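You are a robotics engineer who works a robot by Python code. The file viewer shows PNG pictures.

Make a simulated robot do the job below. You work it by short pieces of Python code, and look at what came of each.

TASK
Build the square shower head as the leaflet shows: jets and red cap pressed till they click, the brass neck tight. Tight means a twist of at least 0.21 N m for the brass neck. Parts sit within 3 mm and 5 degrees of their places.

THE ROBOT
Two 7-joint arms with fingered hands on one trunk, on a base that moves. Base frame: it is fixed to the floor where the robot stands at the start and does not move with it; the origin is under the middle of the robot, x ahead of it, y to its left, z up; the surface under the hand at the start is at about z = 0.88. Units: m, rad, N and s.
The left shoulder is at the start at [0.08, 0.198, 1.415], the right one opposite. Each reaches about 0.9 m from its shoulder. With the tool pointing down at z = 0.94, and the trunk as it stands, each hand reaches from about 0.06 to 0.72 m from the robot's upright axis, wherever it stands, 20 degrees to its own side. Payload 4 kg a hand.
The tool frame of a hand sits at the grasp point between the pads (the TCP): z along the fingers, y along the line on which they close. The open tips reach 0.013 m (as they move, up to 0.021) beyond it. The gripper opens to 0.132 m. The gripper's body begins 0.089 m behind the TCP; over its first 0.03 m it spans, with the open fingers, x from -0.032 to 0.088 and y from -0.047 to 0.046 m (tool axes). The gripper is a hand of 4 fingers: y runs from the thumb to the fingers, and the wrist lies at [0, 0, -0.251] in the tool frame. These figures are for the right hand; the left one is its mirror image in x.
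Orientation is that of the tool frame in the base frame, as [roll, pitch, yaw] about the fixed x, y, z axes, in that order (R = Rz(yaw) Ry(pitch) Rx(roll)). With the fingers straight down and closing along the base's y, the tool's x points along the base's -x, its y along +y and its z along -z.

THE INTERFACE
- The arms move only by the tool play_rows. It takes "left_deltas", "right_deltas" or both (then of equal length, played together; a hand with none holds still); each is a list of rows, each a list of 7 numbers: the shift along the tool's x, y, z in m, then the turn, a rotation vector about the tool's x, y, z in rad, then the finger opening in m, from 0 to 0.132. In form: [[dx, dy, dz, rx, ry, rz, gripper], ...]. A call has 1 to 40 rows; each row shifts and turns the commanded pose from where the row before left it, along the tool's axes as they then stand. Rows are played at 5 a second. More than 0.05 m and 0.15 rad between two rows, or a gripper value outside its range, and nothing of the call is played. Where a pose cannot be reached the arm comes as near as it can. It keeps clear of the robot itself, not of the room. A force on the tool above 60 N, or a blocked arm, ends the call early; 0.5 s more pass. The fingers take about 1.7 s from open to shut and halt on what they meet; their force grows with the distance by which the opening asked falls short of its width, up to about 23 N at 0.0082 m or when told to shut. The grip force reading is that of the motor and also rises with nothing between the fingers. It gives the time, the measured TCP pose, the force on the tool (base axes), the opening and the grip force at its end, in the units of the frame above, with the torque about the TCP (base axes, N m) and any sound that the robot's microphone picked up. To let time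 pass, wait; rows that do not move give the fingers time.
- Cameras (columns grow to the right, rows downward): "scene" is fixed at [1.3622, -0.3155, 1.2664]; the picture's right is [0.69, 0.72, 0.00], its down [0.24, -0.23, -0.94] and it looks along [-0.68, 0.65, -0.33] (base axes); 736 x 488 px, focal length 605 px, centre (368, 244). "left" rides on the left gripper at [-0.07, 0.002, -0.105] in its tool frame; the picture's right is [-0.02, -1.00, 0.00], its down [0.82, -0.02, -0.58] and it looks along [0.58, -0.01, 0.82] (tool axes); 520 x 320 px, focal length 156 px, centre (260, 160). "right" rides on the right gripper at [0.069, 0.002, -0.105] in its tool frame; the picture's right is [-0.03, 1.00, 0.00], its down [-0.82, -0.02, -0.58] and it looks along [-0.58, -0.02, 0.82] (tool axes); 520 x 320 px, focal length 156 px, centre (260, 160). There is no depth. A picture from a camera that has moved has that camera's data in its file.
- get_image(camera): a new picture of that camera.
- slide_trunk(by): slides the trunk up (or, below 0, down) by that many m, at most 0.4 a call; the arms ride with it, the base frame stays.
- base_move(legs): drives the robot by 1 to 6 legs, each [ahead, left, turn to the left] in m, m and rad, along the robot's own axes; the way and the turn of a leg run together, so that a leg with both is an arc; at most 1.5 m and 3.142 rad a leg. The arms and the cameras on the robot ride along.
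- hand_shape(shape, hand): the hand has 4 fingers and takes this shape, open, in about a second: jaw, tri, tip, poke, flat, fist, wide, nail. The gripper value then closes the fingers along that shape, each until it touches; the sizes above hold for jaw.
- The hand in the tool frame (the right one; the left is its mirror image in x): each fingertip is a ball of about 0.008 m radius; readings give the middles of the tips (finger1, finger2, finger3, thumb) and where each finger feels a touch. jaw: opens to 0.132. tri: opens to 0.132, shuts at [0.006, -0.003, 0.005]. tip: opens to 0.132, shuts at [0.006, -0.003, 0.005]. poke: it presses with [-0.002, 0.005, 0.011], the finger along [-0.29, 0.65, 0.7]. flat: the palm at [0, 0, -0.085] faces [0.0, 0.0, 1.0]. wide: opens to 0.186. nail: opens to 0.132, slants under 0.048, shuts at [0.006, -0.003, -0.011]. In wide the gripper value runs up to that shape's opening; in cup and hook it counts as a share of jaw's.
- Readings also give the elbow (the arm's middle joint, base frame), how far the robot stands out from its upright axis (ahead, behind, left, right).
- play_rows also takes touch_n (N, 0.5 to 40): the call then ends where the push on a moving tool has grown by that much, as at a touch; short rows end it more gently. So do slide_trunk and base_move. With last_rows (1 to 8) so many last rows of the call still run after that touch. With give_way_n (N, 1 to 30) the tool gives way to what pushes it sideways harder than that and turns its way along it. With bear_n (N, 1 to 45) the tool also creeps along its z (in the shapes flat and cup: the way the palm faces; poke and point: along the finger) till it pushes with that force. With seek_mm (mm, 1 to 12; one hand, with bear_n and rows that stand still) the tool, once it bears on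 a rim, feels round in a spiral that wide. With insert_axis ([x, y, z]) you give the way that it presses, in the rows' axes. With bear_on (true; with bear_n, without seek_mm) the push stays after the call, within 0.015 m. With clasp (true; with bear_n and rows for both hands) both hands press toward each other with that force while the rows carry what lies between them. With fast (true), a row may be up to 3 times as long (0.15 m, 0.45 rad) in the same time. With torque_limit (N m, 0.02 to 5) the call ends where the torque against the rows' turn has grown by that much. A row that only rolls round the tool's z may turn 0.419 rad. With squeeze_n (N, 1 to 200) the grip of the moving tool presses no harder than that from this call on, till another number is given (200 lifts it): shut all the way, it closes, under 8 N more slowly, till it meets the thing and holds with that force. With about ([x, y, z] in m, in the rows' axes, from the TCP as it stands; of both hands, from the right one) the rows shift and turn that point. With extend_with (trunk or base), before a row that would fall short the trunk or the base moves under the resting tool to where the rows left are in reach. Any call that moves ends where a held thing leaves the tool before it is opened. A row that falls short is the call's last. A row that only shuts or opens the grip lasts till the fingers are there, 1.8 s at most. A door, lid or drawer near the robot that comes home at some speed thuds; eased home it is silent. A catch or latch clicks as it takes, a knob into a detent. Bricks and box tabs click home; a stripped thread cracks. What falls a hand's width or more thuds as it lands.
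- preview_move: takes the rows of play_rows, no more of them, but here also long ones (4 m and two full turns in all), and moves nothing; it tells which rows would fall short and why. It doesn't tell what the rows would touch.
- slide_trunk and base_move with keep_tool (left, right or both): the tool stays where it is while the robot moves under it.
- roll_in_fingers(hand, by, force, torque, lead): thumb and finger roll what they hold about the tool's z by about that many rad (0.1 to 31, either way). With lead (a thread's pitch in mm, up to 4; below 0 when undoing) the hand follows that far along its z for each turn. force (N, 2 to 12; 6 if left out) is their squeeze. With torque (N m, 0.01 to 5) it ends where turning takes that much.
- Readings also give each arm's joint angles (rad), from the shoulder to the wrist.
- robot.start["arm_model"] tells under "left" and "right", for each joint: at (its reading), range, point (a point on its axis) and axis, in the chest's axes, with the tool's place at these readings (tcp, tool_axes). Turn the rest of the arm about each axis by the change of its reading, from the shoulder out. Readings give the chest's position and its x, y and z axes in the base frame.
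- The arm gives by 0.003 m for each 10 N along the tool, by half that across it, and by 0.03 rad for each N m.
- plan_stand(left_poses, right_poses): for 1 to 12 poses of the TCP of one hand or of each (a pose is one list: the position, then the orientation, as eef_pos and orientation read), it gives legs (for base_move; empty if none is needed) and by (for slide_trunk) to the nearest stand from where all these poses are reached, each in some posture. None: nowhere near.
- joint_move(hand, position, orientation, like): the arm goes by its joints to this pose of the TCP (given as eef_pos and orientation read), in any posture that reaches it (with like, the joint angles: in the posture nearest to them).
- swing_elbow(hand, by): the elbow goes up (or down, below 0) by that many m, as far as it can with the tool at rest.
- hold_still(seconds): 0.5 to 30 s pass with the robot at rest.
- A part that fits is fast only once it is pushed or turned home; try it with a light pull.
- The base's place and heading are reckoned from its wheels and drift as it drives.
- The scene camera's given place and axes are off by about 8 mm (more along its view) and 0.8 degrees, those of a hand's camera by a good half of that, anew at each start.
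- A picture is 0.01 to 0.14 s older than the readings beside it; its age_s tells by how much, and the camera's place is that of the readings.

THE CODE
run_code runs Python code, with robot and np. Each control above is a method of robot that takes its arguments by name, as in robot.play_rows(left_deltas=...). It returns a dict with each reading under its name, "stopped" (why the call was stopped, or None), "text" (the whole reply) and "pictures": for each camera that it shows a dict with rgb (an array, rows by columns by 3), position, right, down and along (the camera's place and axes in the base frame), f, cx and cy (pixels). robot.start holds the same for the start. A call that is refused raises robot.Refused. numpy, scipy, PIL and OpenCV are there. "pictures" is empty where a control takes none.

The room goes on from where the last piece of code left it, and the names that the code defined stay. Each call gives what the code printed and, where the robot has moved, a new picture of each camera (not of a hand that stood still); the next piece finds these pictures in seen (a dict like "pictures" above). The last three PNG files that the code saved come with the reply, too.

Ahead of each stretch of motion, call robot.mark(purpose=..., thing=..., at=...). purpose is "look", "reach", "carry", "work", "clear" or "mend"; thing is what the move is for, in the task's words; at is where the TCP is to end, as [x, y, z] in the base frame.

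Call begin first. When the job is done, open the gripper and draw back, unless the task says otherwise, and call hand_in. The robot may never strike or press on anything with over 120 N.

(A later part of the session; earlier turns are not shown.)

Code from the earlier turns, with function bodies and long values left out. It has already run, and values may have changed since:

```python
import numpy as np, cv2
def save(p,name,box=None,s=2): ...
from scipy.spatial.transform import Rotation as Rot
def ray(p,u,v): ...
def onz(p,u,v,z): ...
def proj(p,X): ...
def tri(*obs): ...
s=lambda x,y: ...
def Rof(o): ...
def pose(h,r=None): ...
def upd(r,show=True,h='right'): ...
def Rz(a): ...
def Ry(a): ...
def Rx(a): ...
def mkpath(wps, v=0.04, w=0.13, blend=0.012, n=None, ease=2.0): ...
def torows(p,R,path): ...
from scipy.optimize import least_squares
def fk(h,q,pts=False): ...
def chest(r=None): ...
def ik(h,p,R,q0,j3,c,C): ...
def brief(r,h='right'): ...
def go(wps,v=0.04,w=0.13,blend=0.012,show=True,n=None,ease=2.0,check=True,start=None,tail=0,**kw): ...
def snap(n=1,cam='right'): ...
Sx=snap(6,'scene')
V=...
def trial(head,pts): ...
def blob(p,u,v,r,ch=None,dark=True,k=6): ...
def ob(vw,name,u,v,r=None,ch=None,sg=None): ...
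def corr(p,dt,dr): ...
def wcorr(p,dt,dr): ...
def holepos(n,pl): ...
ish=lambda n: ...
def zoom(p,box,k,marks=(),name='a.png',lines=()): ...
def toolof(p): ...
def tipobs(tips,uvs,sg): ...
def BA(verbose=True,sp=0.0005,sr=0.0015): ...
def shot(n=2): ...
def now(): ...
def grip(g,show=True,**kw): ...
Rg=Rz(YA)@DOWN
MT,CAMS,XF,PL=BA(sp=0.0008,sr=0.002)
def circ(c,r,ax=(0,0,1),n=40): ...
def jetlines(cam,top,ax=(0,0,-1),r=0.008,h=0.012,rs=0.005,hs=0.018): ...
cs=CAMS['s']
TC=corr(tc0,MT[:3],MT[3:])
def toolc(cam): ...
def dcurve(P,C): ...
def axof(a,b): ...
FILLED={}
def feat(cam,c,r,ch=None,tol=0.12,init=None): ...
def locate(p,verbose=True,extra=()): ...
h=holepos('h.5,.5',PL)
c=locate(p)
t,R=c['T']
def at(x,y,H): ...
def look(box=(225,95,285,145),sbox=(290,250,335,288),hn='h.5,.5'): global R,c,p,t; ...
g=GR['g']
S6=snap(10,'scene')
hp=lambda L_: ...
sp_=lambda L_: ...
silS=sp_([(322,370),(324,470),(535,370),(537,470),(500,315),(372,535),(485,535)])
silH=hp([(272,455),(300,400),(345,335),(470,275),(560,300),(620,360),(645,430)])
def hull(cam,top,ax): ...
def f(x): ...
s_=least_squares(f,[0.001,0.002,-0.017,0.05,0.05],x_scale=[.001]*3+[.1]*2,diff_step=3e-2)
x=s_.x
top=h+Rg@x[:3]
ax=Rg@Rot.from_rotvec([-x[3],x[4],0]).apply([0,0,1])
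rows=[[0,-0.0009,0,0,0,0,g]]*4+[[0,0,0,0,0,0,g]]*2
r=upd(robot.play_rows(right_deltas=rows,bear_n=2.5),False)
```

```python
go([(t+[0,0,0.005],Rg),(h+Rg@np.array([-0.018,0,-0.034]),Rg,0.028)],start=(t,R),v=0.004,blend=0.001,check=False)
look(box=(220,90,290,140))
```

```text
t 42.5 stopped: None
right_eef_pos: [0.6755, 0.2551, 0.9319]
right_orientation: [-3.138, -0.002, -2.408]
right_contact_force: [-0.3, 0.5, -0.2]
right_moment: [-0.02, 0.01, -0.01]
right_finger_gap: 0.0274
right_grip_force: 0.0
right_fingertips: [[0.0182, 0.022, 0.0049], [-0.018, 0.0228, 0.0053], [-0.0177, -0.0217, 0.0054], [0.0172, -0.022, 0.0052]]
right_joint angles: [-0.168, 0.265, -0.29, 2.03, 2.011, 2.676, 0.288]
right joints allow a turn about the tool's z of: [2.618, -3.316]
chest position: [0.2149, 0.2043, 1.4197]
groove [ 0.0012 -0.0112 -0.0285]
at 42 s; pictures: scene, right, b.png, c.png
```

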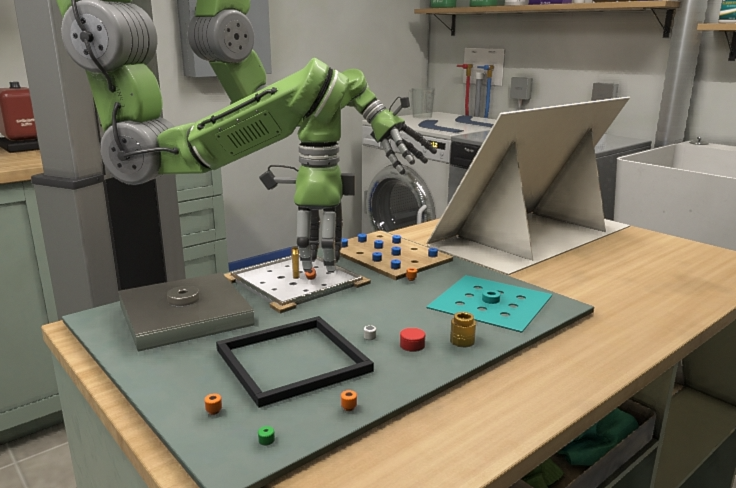

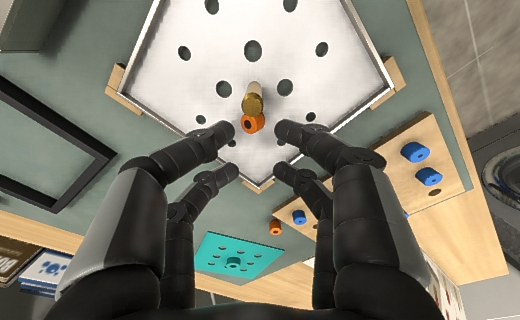

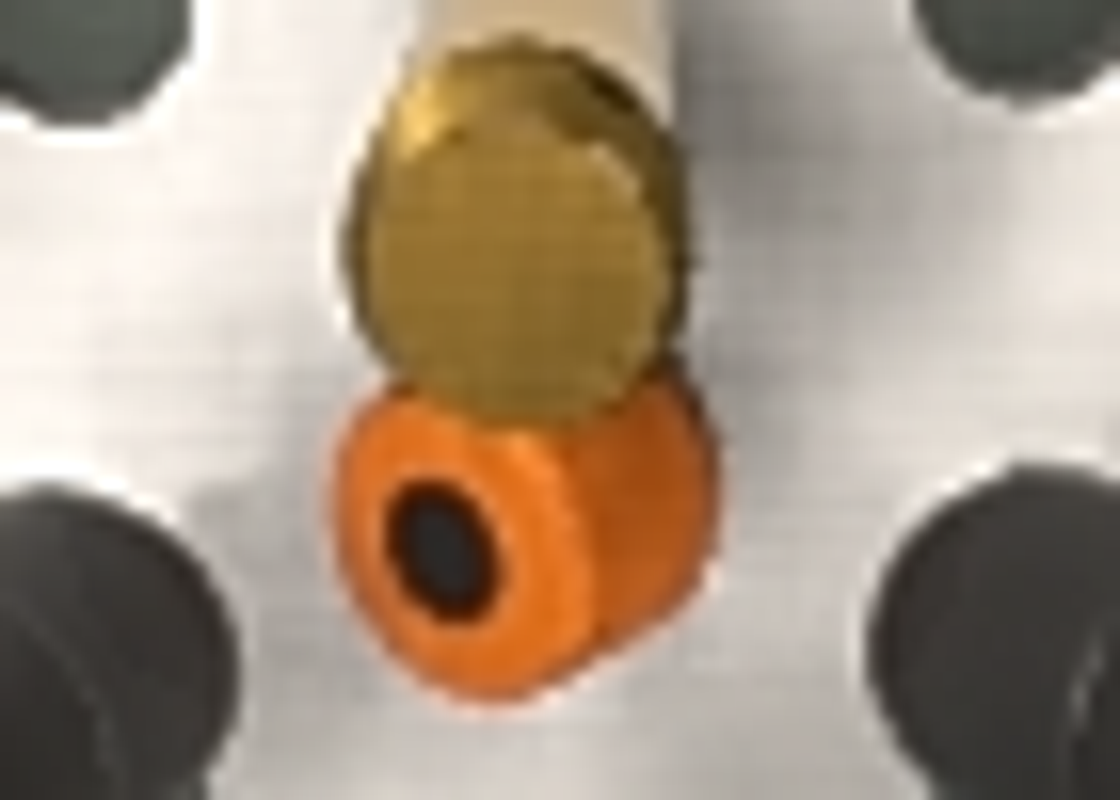

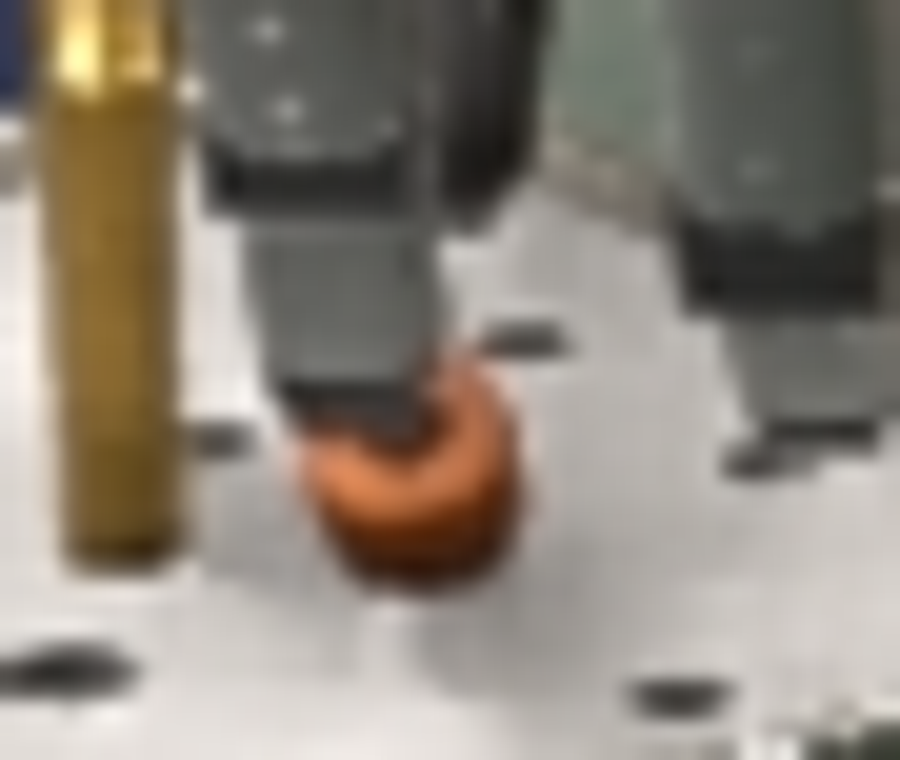

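```python
S6=snap(10,'scene')
hp=lambda L_:np.array([(220+x/16,90+y/16) for x,y in L_]);sp_=lambda L_:np.array([(290+x/20,250+y/20) for x,y in L_])
silS=sp_([(305,470),(340,555),(420,590),(500,560),(522,490),(510,410)]);silH=hp([(328,500),(345,430),(375,630),(490,703),(590,665),(690,595),(718,500),(700,410)])
dH=blob(c,220+440/16,90+550/16,4,0);print(dH)
def f(x):
    top=h+Rg@x[:3];ax=Rg@Rot.from_rotvec([-x[3],x[4],0]).apply([0,0,1])
    a=hull(cs,top,ax);b=hull(c,top,ax)
    return np.r_[[cv2.pointPolygonTest(a,tuple(map(float,q)),True)/0.6 for q in silS],[cv2.pointPolygonTest(b,tuple(map(float,q)),True)/0.3 for q in silH],(proj(c,top-ax*0.0005)-dH[:2])/0.3]
s_=least_squares(f,[0.001,-0.005,-0.014,0.7,0.05],x_scale=[.001]*3+[.1]*2,diff_step=3e-2);x=s_.x;print(x,np.degrees(x[3:]),s_.cost)
top=h+Rg@x[:3];ax=Rg@Rot.from_rotvec([-x[3],x[4],0]).apply([0,0,1]);print('stem tip',Rg.T@(top+ax*0.017-h))
for d,q in ((0,.0085),(.012,.0085),(.017,.005)):
    C=(circ(top+ax*d,q,ax,60)-h)@Rg;print(d,'lowest',C[C[:,2].argmax()],'highest',C[C[:,2].argmin()])
zoom(c,(230,105,280,140),24,[],'b.png',jetlines(c,top,ax,.0085,.012,.005,.017)+[proj(c,circ(h,.0063))])
zoom(S6,(297,260,327,285),30,[],'c.png',jetlines(cs,top,ax,.0085,.012,.005,.017)+[proj(cs,circ(h,.0063))])
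```

```text
[247.6481 124.515    3.9156]
[ 0.0005 -0.0057 -0.0145  0.5906  0.0001] [33.837   0.0064] 2.285573502377744
stem tip [ 0.0005  0.0038 -0.0003]
0 lowest [ 0.0004 -0.0127 -0.0097] highest [ 0.0001  0.0014 -0.0192]
0.012 lowest [ 0.0004 -0.0061  0.0002] highest [ 0.0001  0.0081 -0.0092]
0.017 lowest [ 0.0005 -0.0004  0.0024] highest [ 0.0003  0.0079 -0.0031]
at 42 s; pictures: b.png, c.png
```

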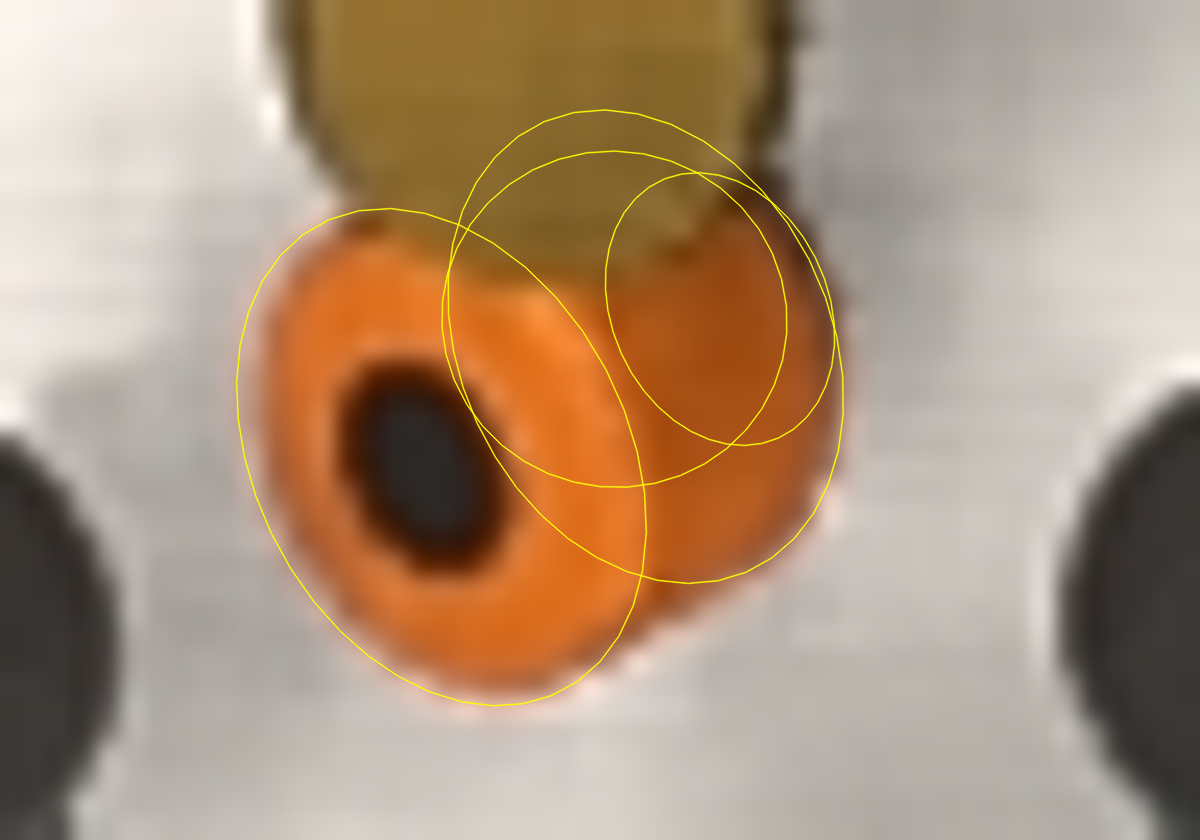

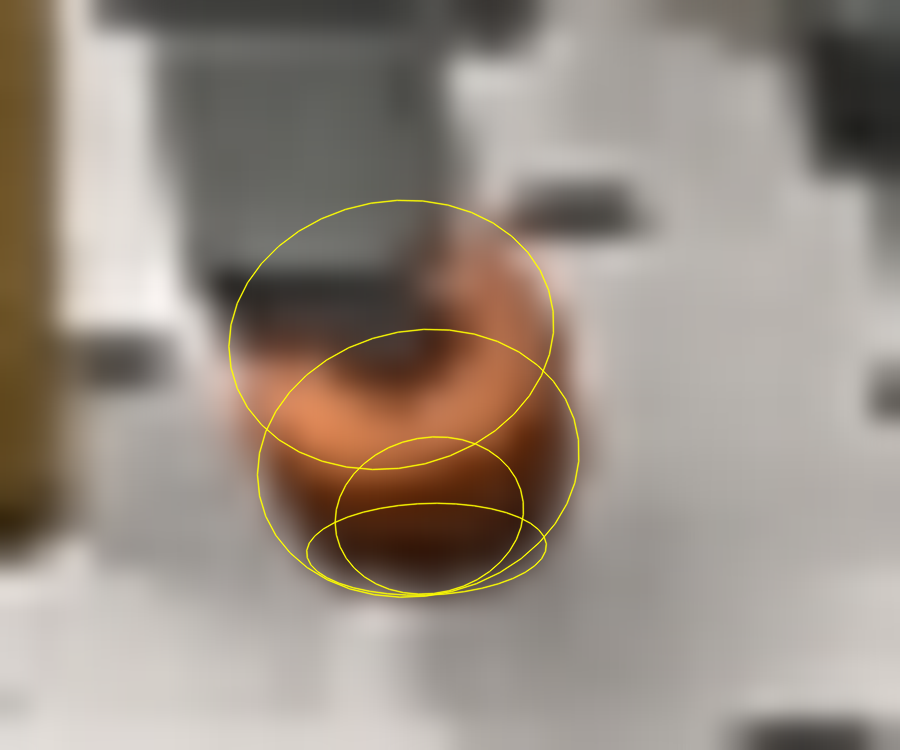

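```python
gv=np.array([0.018,0.022,0.005]) # finger1 ball
robot.mark(purpose='mend',thing='orange jet',at=list(at(0.0003,0.012,0.0135)))
go([(at(0.0003,0.0195,0.016),Rg),(at(0.0003,0.0175,0.0135),Rg),(at(0.0003,0.0118,0.013),Rg)],start=(t,R),v=0.004,blend=0.001,check=False,touch_n=3)
look(box=(235,95,305,145))
```

```text
t 44.4 stopped: None
right_eef_pos: [0.6846, 0.2494, 0.9166]
right_orientation: [3.133, 0.007, -2.407]
right_contact_force: [0.5, 0.7, 0.0]
right_moment: [0.02, -0.01, 0.01]
right_finger_gap: 0.0277
right_grip_force: 0.0
right_fingertips: [[0.0178, 0.0223, 0.0048], [-0.018, 0.0228, 0.0053], [-0.0177, -0.0217, 0.0054], [0.0172, -0.022, 0.0052]]
right_touch: [[0.019, 0.0172, 0.009], -, -, -]
right_joint angles: [-0.136, 0.258, -0.29, 1.986, 2.133, 2.541, 0.372]
right joints allow a turn about the tool's z of: [2.618, -3.316]
chest position: [0.2148, 0.2043, 1.4197]
groove [ 0.0002  0.0129 -0.0129]
at 44 s; pictures: scene, right, b.png, c.png
```

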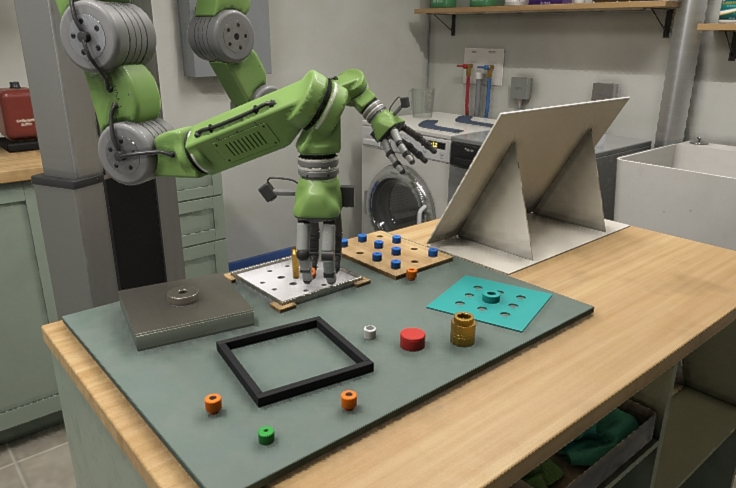

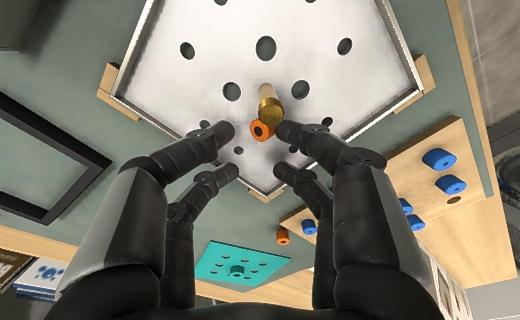

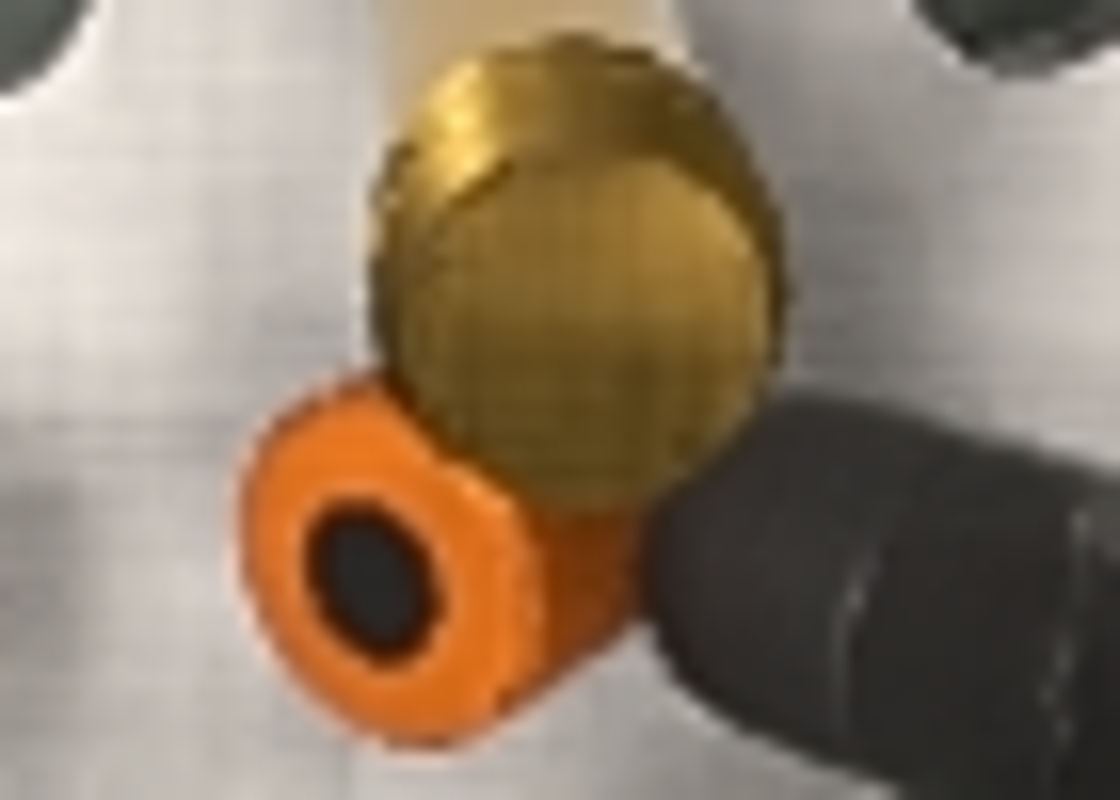

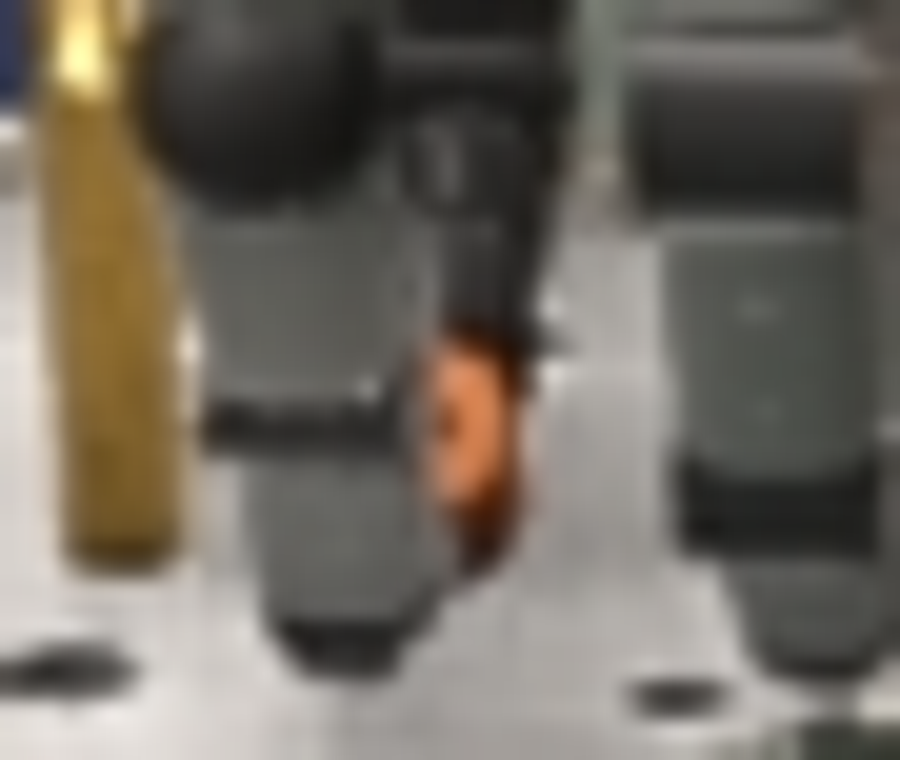

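```python
hp=lambda L_:np.array([(235+x/16,95+y/16) for x,y in L_])
silH=hp([(237,520),(270,420),(340,378),(280,660),(430,750),(520,705),(630,630)])
dH=blob(c,235+373/16,95+580/16,4.7,0);print(dH)
def f(x):
    top=h+Rg@x[:3];ax=Rg@Rot.from_rotvec([-x[3],x[4],0]).apply([0,0,1])
    b=hull(c,top,ax);low=((circ(top+ax*0.012,0.0085,ax,60)-h)@Rg)[:,2].max()
    return np.r_[[cv2.pointPolygonTest(b,tuple(map(float,q)),True)/0.3 for q in silH],(proj(c,top-ax*0.0005)-dH[:2])/0.3,low/0.0003]
s_=least_squares(f,[0.001,-0.007,-0.014,0.55,0.05],x_scale=[.001]*3+[.1]*2,diff_step=3e-2);x=s_.x;print(x,np.degrees(x[3:]),s_.cost)
top=h+Rg@x[:3];ax=Rg@Rot.from_rotvec([-x[3],x[4],0]).apply([0,0,1]);print('stem tip',Rg.T@(top+ax*0.017-h))
zoom(c,(240,110,290,145),24,[],'b.png',jetlines(c,top,ax,.0085,.012,.005,.017)+[proj(c,circ(h,.0063))])
```

```text
[258.2701 131.4125   4.5106]
[ 0.0006 -0.006  -0.0147  0.6159 -0.007 ] [35.288  -0.4038] 1.3477031990608768
stem tip [ 0.0005  0.0038 -0.0008]
at 44 s; pictures: b.png
```

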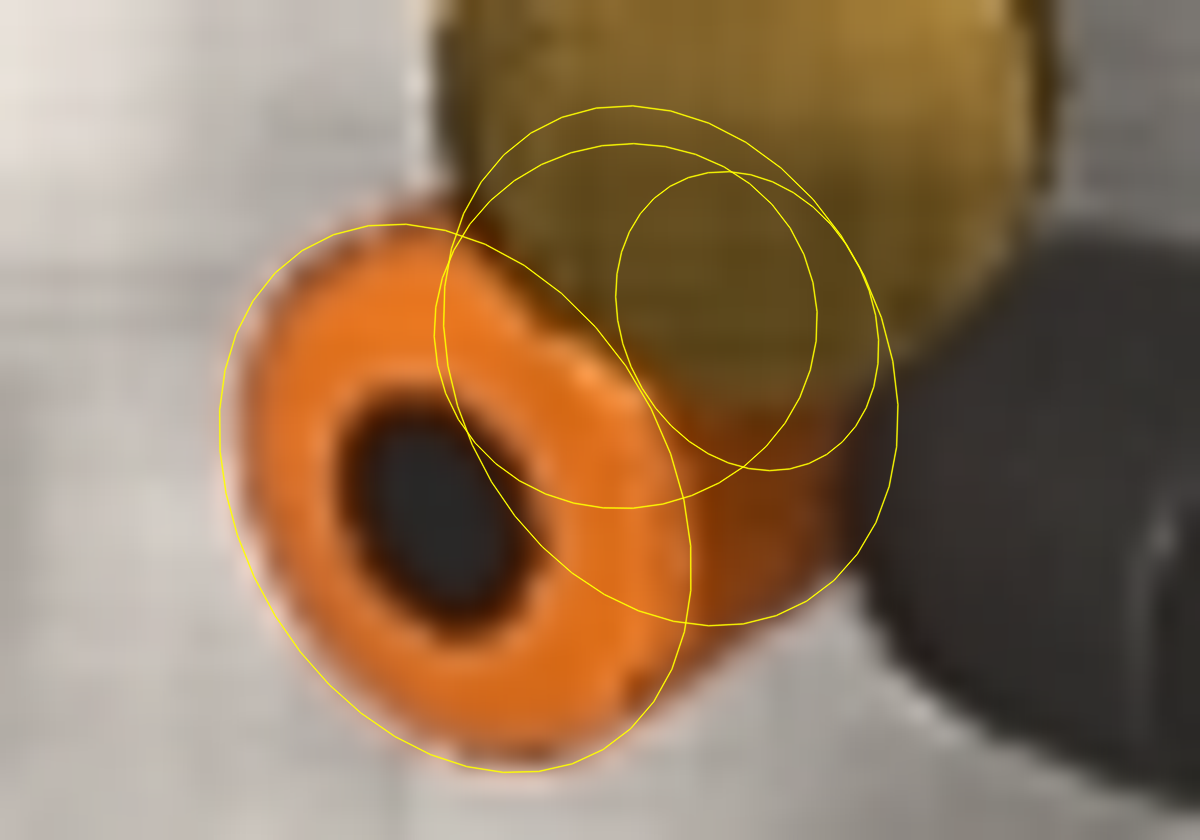

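```python
go([(t+Rg@np.array([0,-0.003,0.0003]),R)],start=(t,R),v=0.002,ease=1,check=False,touch_n=5)
look(box=(240,100,300,145))
dH=blob(c,*proj(c,top+Rg@[0,-0.002,0]),4.7,0);print(dH,Rg.T@(onz(c,*dH[:2],top[2]+0.0004)-h))
```

```text
t 45.5 stopped: None
right_eef_pos: [0.6843, 0.2473, 0.9178]
right_orientation: [3.133, 0.007, -2.407]
right_contact_force: [-2.0, 0.8, 1.9]
right_moment: [0.06, 0.0, -0.03]
right_finger_gap: 0.0276
right_grip_force: 0.1
right_fingertips: [[0.0177, 0.0229, 0.0057], [-0.018, 0.0228, 0.0053], [-0.0177, -0.0217, 0.0054], [0.0172, -0.022, 0.0052]]
right_touch: [[0.0192, 0.018, 0.0093], -, -, -]
right_joint angles: [-0.127, 0.26, -0.29, 1.984, 2.131, 2.545, 0.361]
right joints allow a turn about the tool's z of: [2.618, -3.316]
chest position: [0.2146, 0.2045, 1.4197]
groove [ 0.      0.0107 -0.0134]
[260.3394 130.8699   4.5116] [ 0.0005 -0.007  -0.0151]
at 46 s; pictures: scene, b.png, c.png
```

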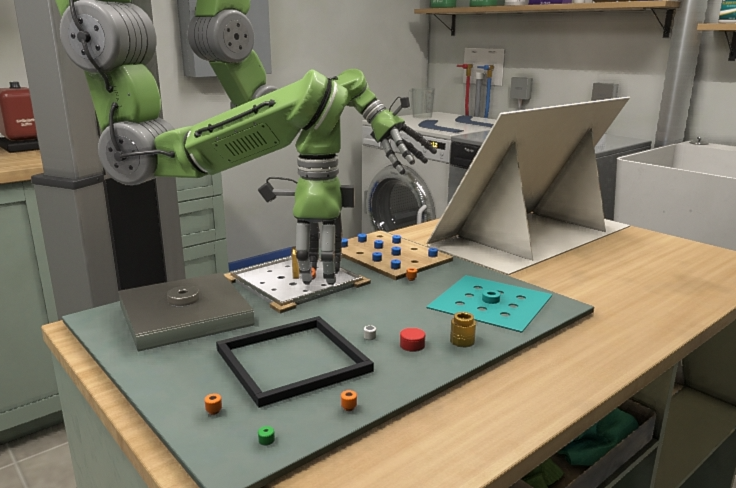

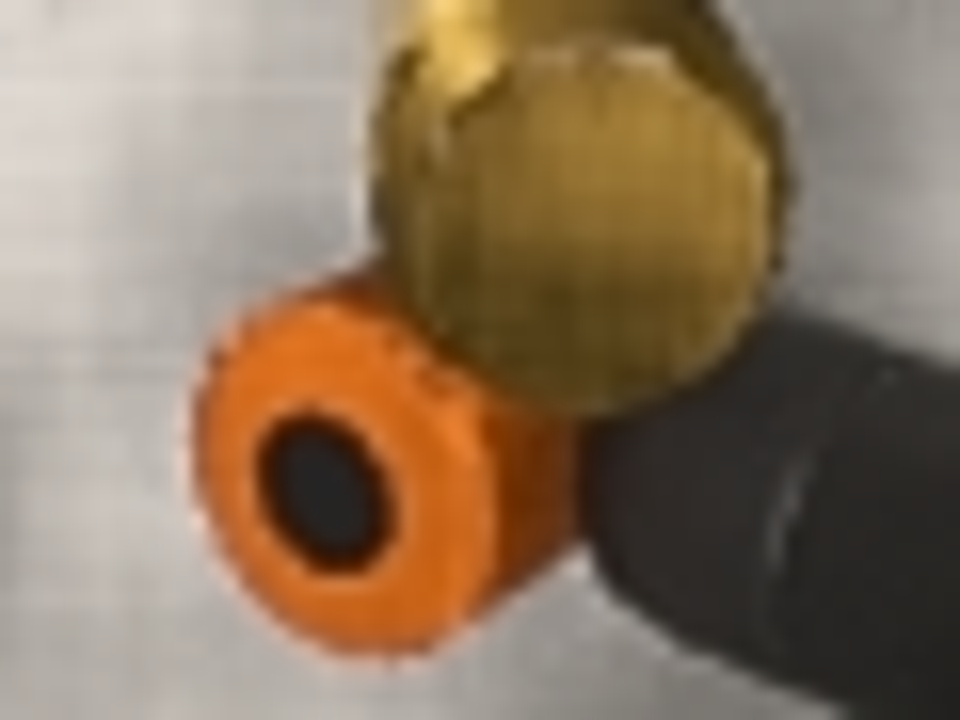

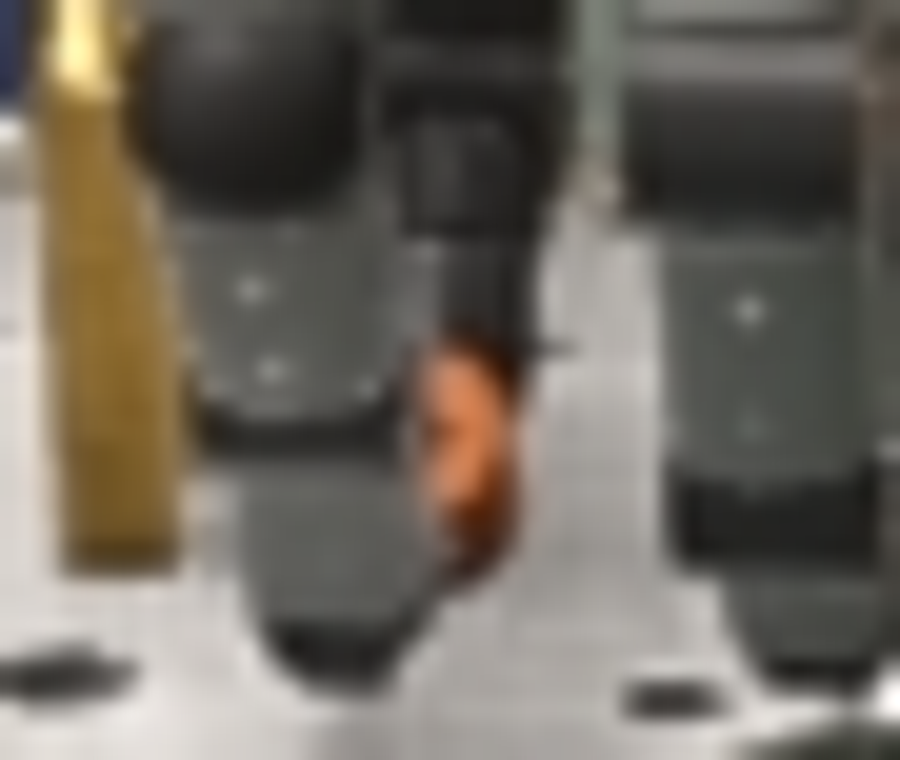

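```python
go([(at(0.0003,0.0205,0.016),Rg)],start=(t,R),v=0.004,ease=1,check=False)
look(box=(225,100,285,145))
```

```text
t 46.9 stopped: None
right_eef_pos: [0.6795, 0.2525, 0.9194]
right_orientation: [-3.134, -0.002, -2.416]
right_contact_force: [-0.5, -0.1, -0.1]
right_moment: [-0.03, 0.0, -0.02]
right_finger_gap: 0.0277
right_grip_force: 0.0
right_fingertips: [[0.0176, 0.0218, 0.0049], [-0.018, 0.0228, 0.0053], [-0.0177, -0.0217, 0.0054], [0.0172, -0.022, 0.0052]]
right_joint angles: [-0.159, 0.258, -0.286, 1.99, 2.093, 2.573, 0.372]
right joints allow a turn about the tool's z of: [2.618, -3.316]
chest position: [0.2151, 0.2044, 1.4197]
groove [ 0.0003  0.019  -0.0149]
at 47 s; pictures: scene, right, b.png, c.png
```

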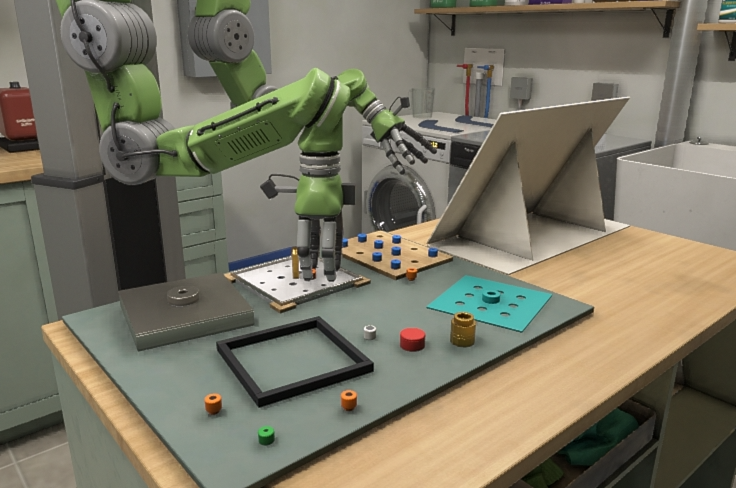

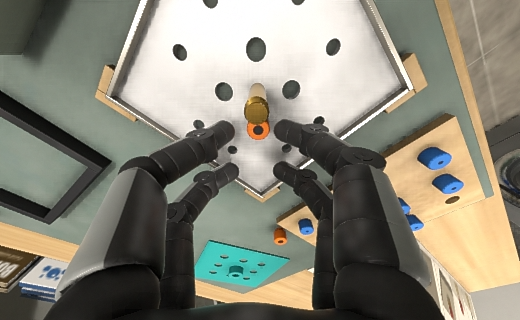

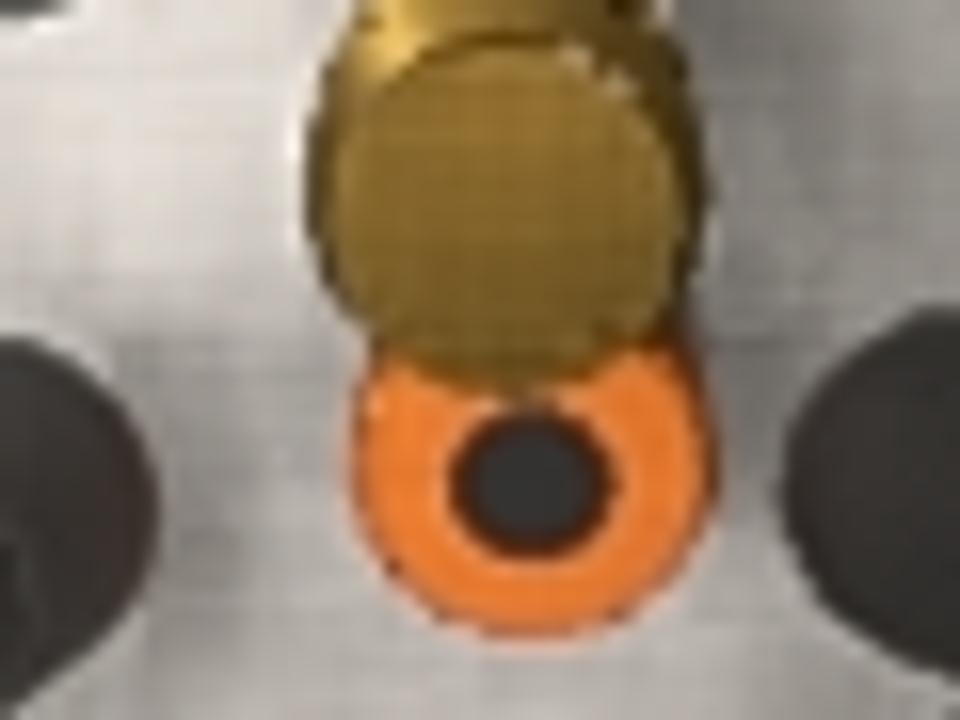

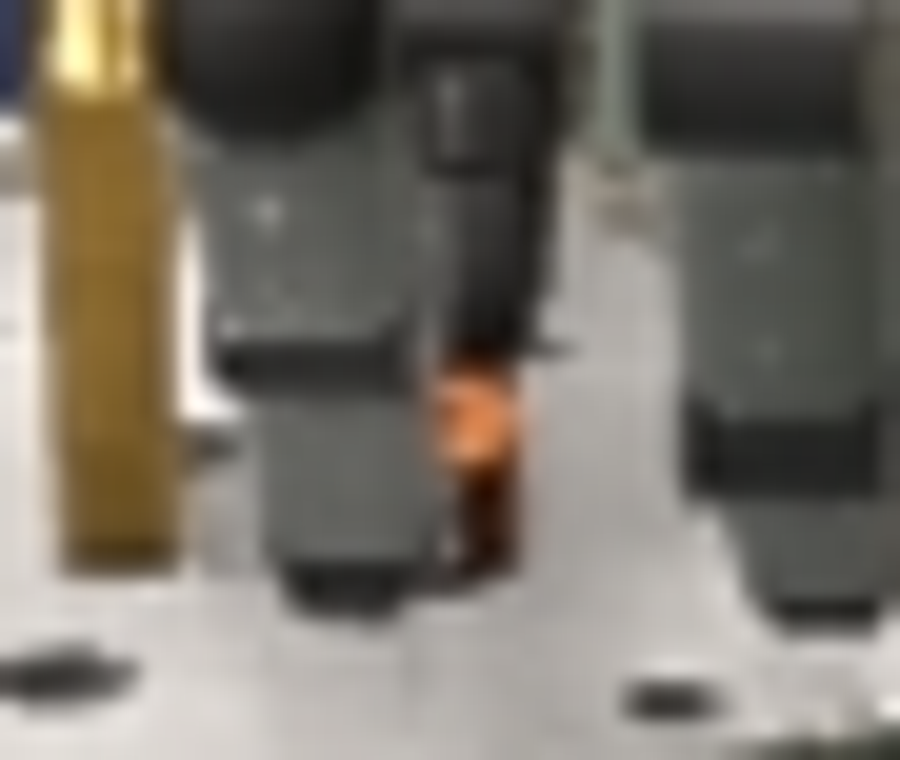

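```python
dH=blob(c,225+530/16,100+483/16,4.8,0);o,d=ray(c,*dH[:2]);k=((h-o)[:2]@d[:2])/(d[:2]@d[:2]);print('dot',Rg.T@(o+k*d-h))
gv=np.array([0.018,0,0.005])
robot.mark(purpose='work',thing='orange jet',at=list(at(0,0,0.020)))
go([(at(0,-0.001,0.025),Rg,0.022),(at(0,0,0.027),Rg,0.0)],start=(t,R),v=0.005,blend=0.001,check=False,squeeze_n=5,tail=1)
r=upd(robot.play_rows(right_deltas=[[0,0,0.002,0,0,0,0]]*7,touch_n=15),False);brief(r)
look(box=(225,100,285,145))
```

```text
dot [-0.      0.     -0.0043]
t 48.5 stopped: None
right_eef_pos: [0.6777, 0.2566, 0.9301]
right_orientation: [3.14, 0.005, -2.409]
right_contact_force: [0.6, -0.2, -0.1]
right_moment: [0.0, 0.01, 0.0]
right_finger_gap: 0.0
right_grip_force: 0.5
right_fingertips: [[0.0178, 0.0089, 0.0044], [-0.0178, 0.0067, 0.0061], [-0.0183, -0.0069, 0.0069], [0.0173, -0.0063, 0.0063]]
right_joint angles: [-0.162, 0.26, -0.276, 2.016, 2.04, 2.649, 0.307]
right joints allow a turn about the tool's z of: [2.618, -3.316]
chest position: [0.2149, 0.2043, 1.4197]
t 50.5 stopped: stopped in row 7 (right hand): the force on the tool changed by as much as was asked; the commanded pose now lies on the row's line, as far along as the tool got
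right_eef_pos: [0.678, 0.2558, 0.9235]
right_orientation: [3.14, 0.004, -2.409]
right_contact_force: [0.3, 1.3, 1.9]
right_moment: [0.0, 0.06, -0.04]
right_finger_gap: 0.0
right_grip_force: 5.3
right_fingertips: [[0.0179, 0.0067, 0.0038], [-0.0181, 0.0058, 0.0057], [-0.0185, -0.0064, 0.0064], [0.0181, -0.0055, 0.0041]]
right_joint angles: [-0.162, 0.258, -0.274, 1.995, 2.079, 2.602, 0.347]
right joints allow a turn about the tool's z of: [2.618, -3.316]
chest position: [0.2145, 0.2044, 1.4195]
heard: snap
stopped in row 7 (right hand): the force on the tool changed by as much as was asked; the commanded pose now lies on the row's line, as far along as the tool got
groove [-0.0014  0.0003 -0.0202]
at 51 s; pictures: scene, right, b.png, c.png
```

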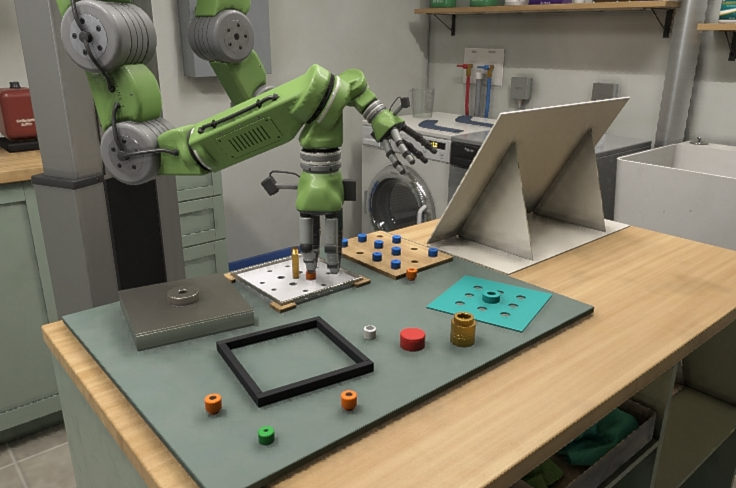

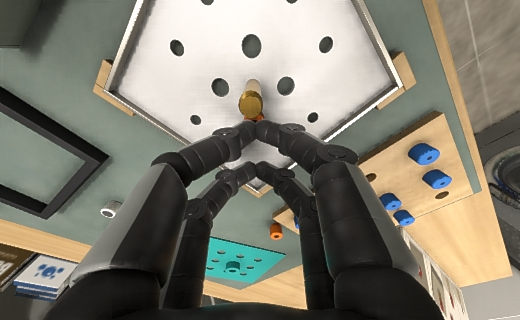

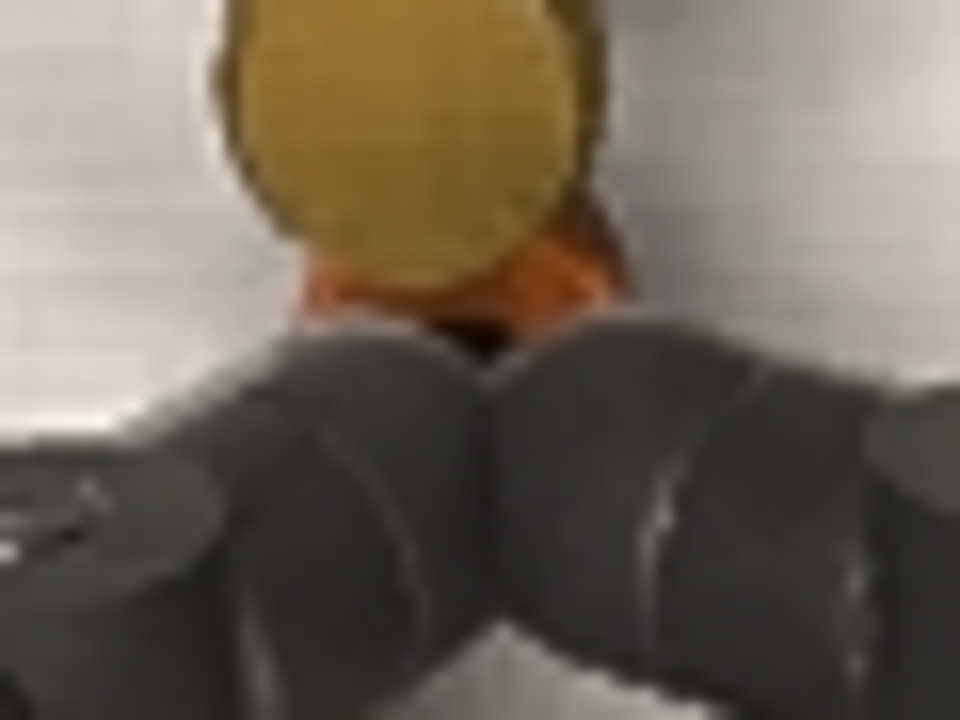

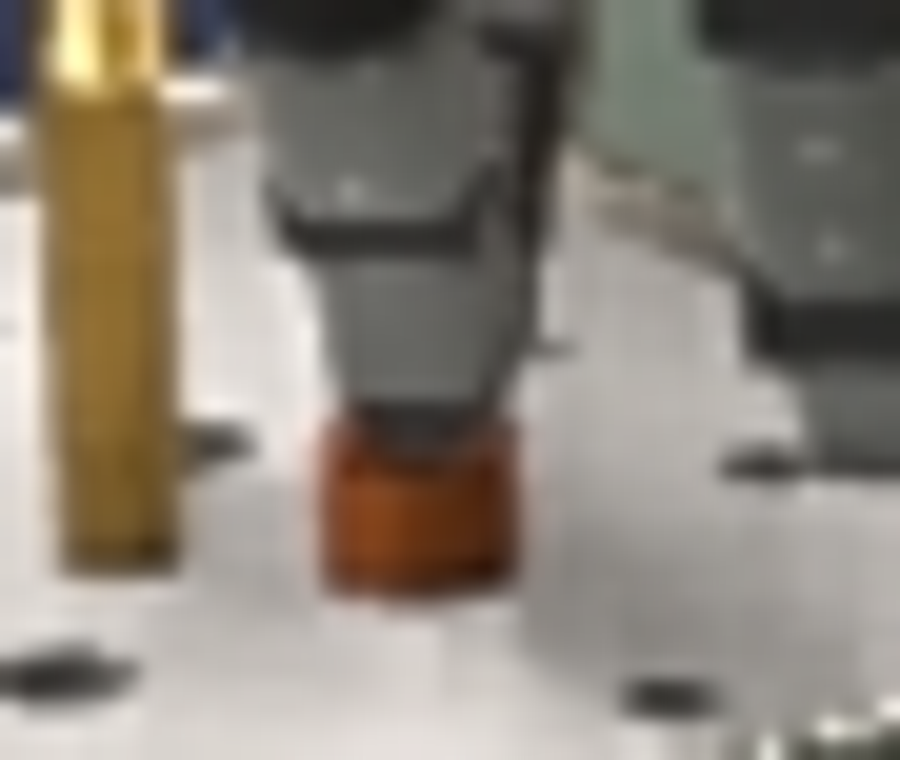

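```python
FILLED['h.5,.5']=0.0125
def onx(cam,u,v,x):
    o,d=ray(cam,u,v);return o+d*(x-o[0])/d[0]
for nm,L_ in dict(g29=[(1100/3.5,448/3.5),(690/3.5,467/3.5),(1268/3.5,548/3.5)],g45=[(1148/3.5,450/3.5),(648/3.5,470/3.5),(1312/3.5,556/3.5)]).items():
    print(nm,[onx(TC,u,v,0.027).round(4) for u,v in L_])
def sq(half,z,pl=None):
    pl=PL if pl is None else pl
    return np.array([pl[:3]+Rz(pl[3])@np.array([a*half,b*half,z]) for a,b in [(1,1),(1,-1),(-1,-1),(-1,1),(1,1)]])
zoom(Sx,(220,240,375,315),11,[],'a.png',[proj(cs,sq(0.075,0)),proj(cs,sq(0.078,0.005))])
zoom(CAMS['v5'],(80,0,420,200),5,[],'b.png',[proj(CAMS['v5'],np.linspace(a,b,2)) for Q in (sq(0.075,0),sq(0.078,0.005)) for a,b in [(Q[0],Q[1]),(Q[0],Q[3]),(Q[1],(Q[1]+Q[2])/2),(Q[3],(Q[3]+Q[2])/2)]])
zoom(V[1],(110,0,340,80),7,[],'c.png',[proj(CAMS['v1'],np.linspace(a,b,2)) for Q in (sq(0.075,0),sq(0.078,0.005)) for a,b in [(Q[0],Q[1]),(Q[0],(Q[0]+Q[3])/2),(Q[1],(Q[1]+Q[2])/2)]])
```

```text
g29 [array([ 0.027 ,  0.0363, -0.0133]), array([ 0.027 , -0.0319, -0.0172]), array([ 0.027 ,  0.0477, -0.0444])]
g45 [array([ 0.027 ,  0.044 , -0.0146]), array([ 0.027 , -0.0385, -0.018 ]), array([ 0.027 ,  0.0519, -0.0463])]
at 51 s; pictures: a.png, b.png, c.png
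```

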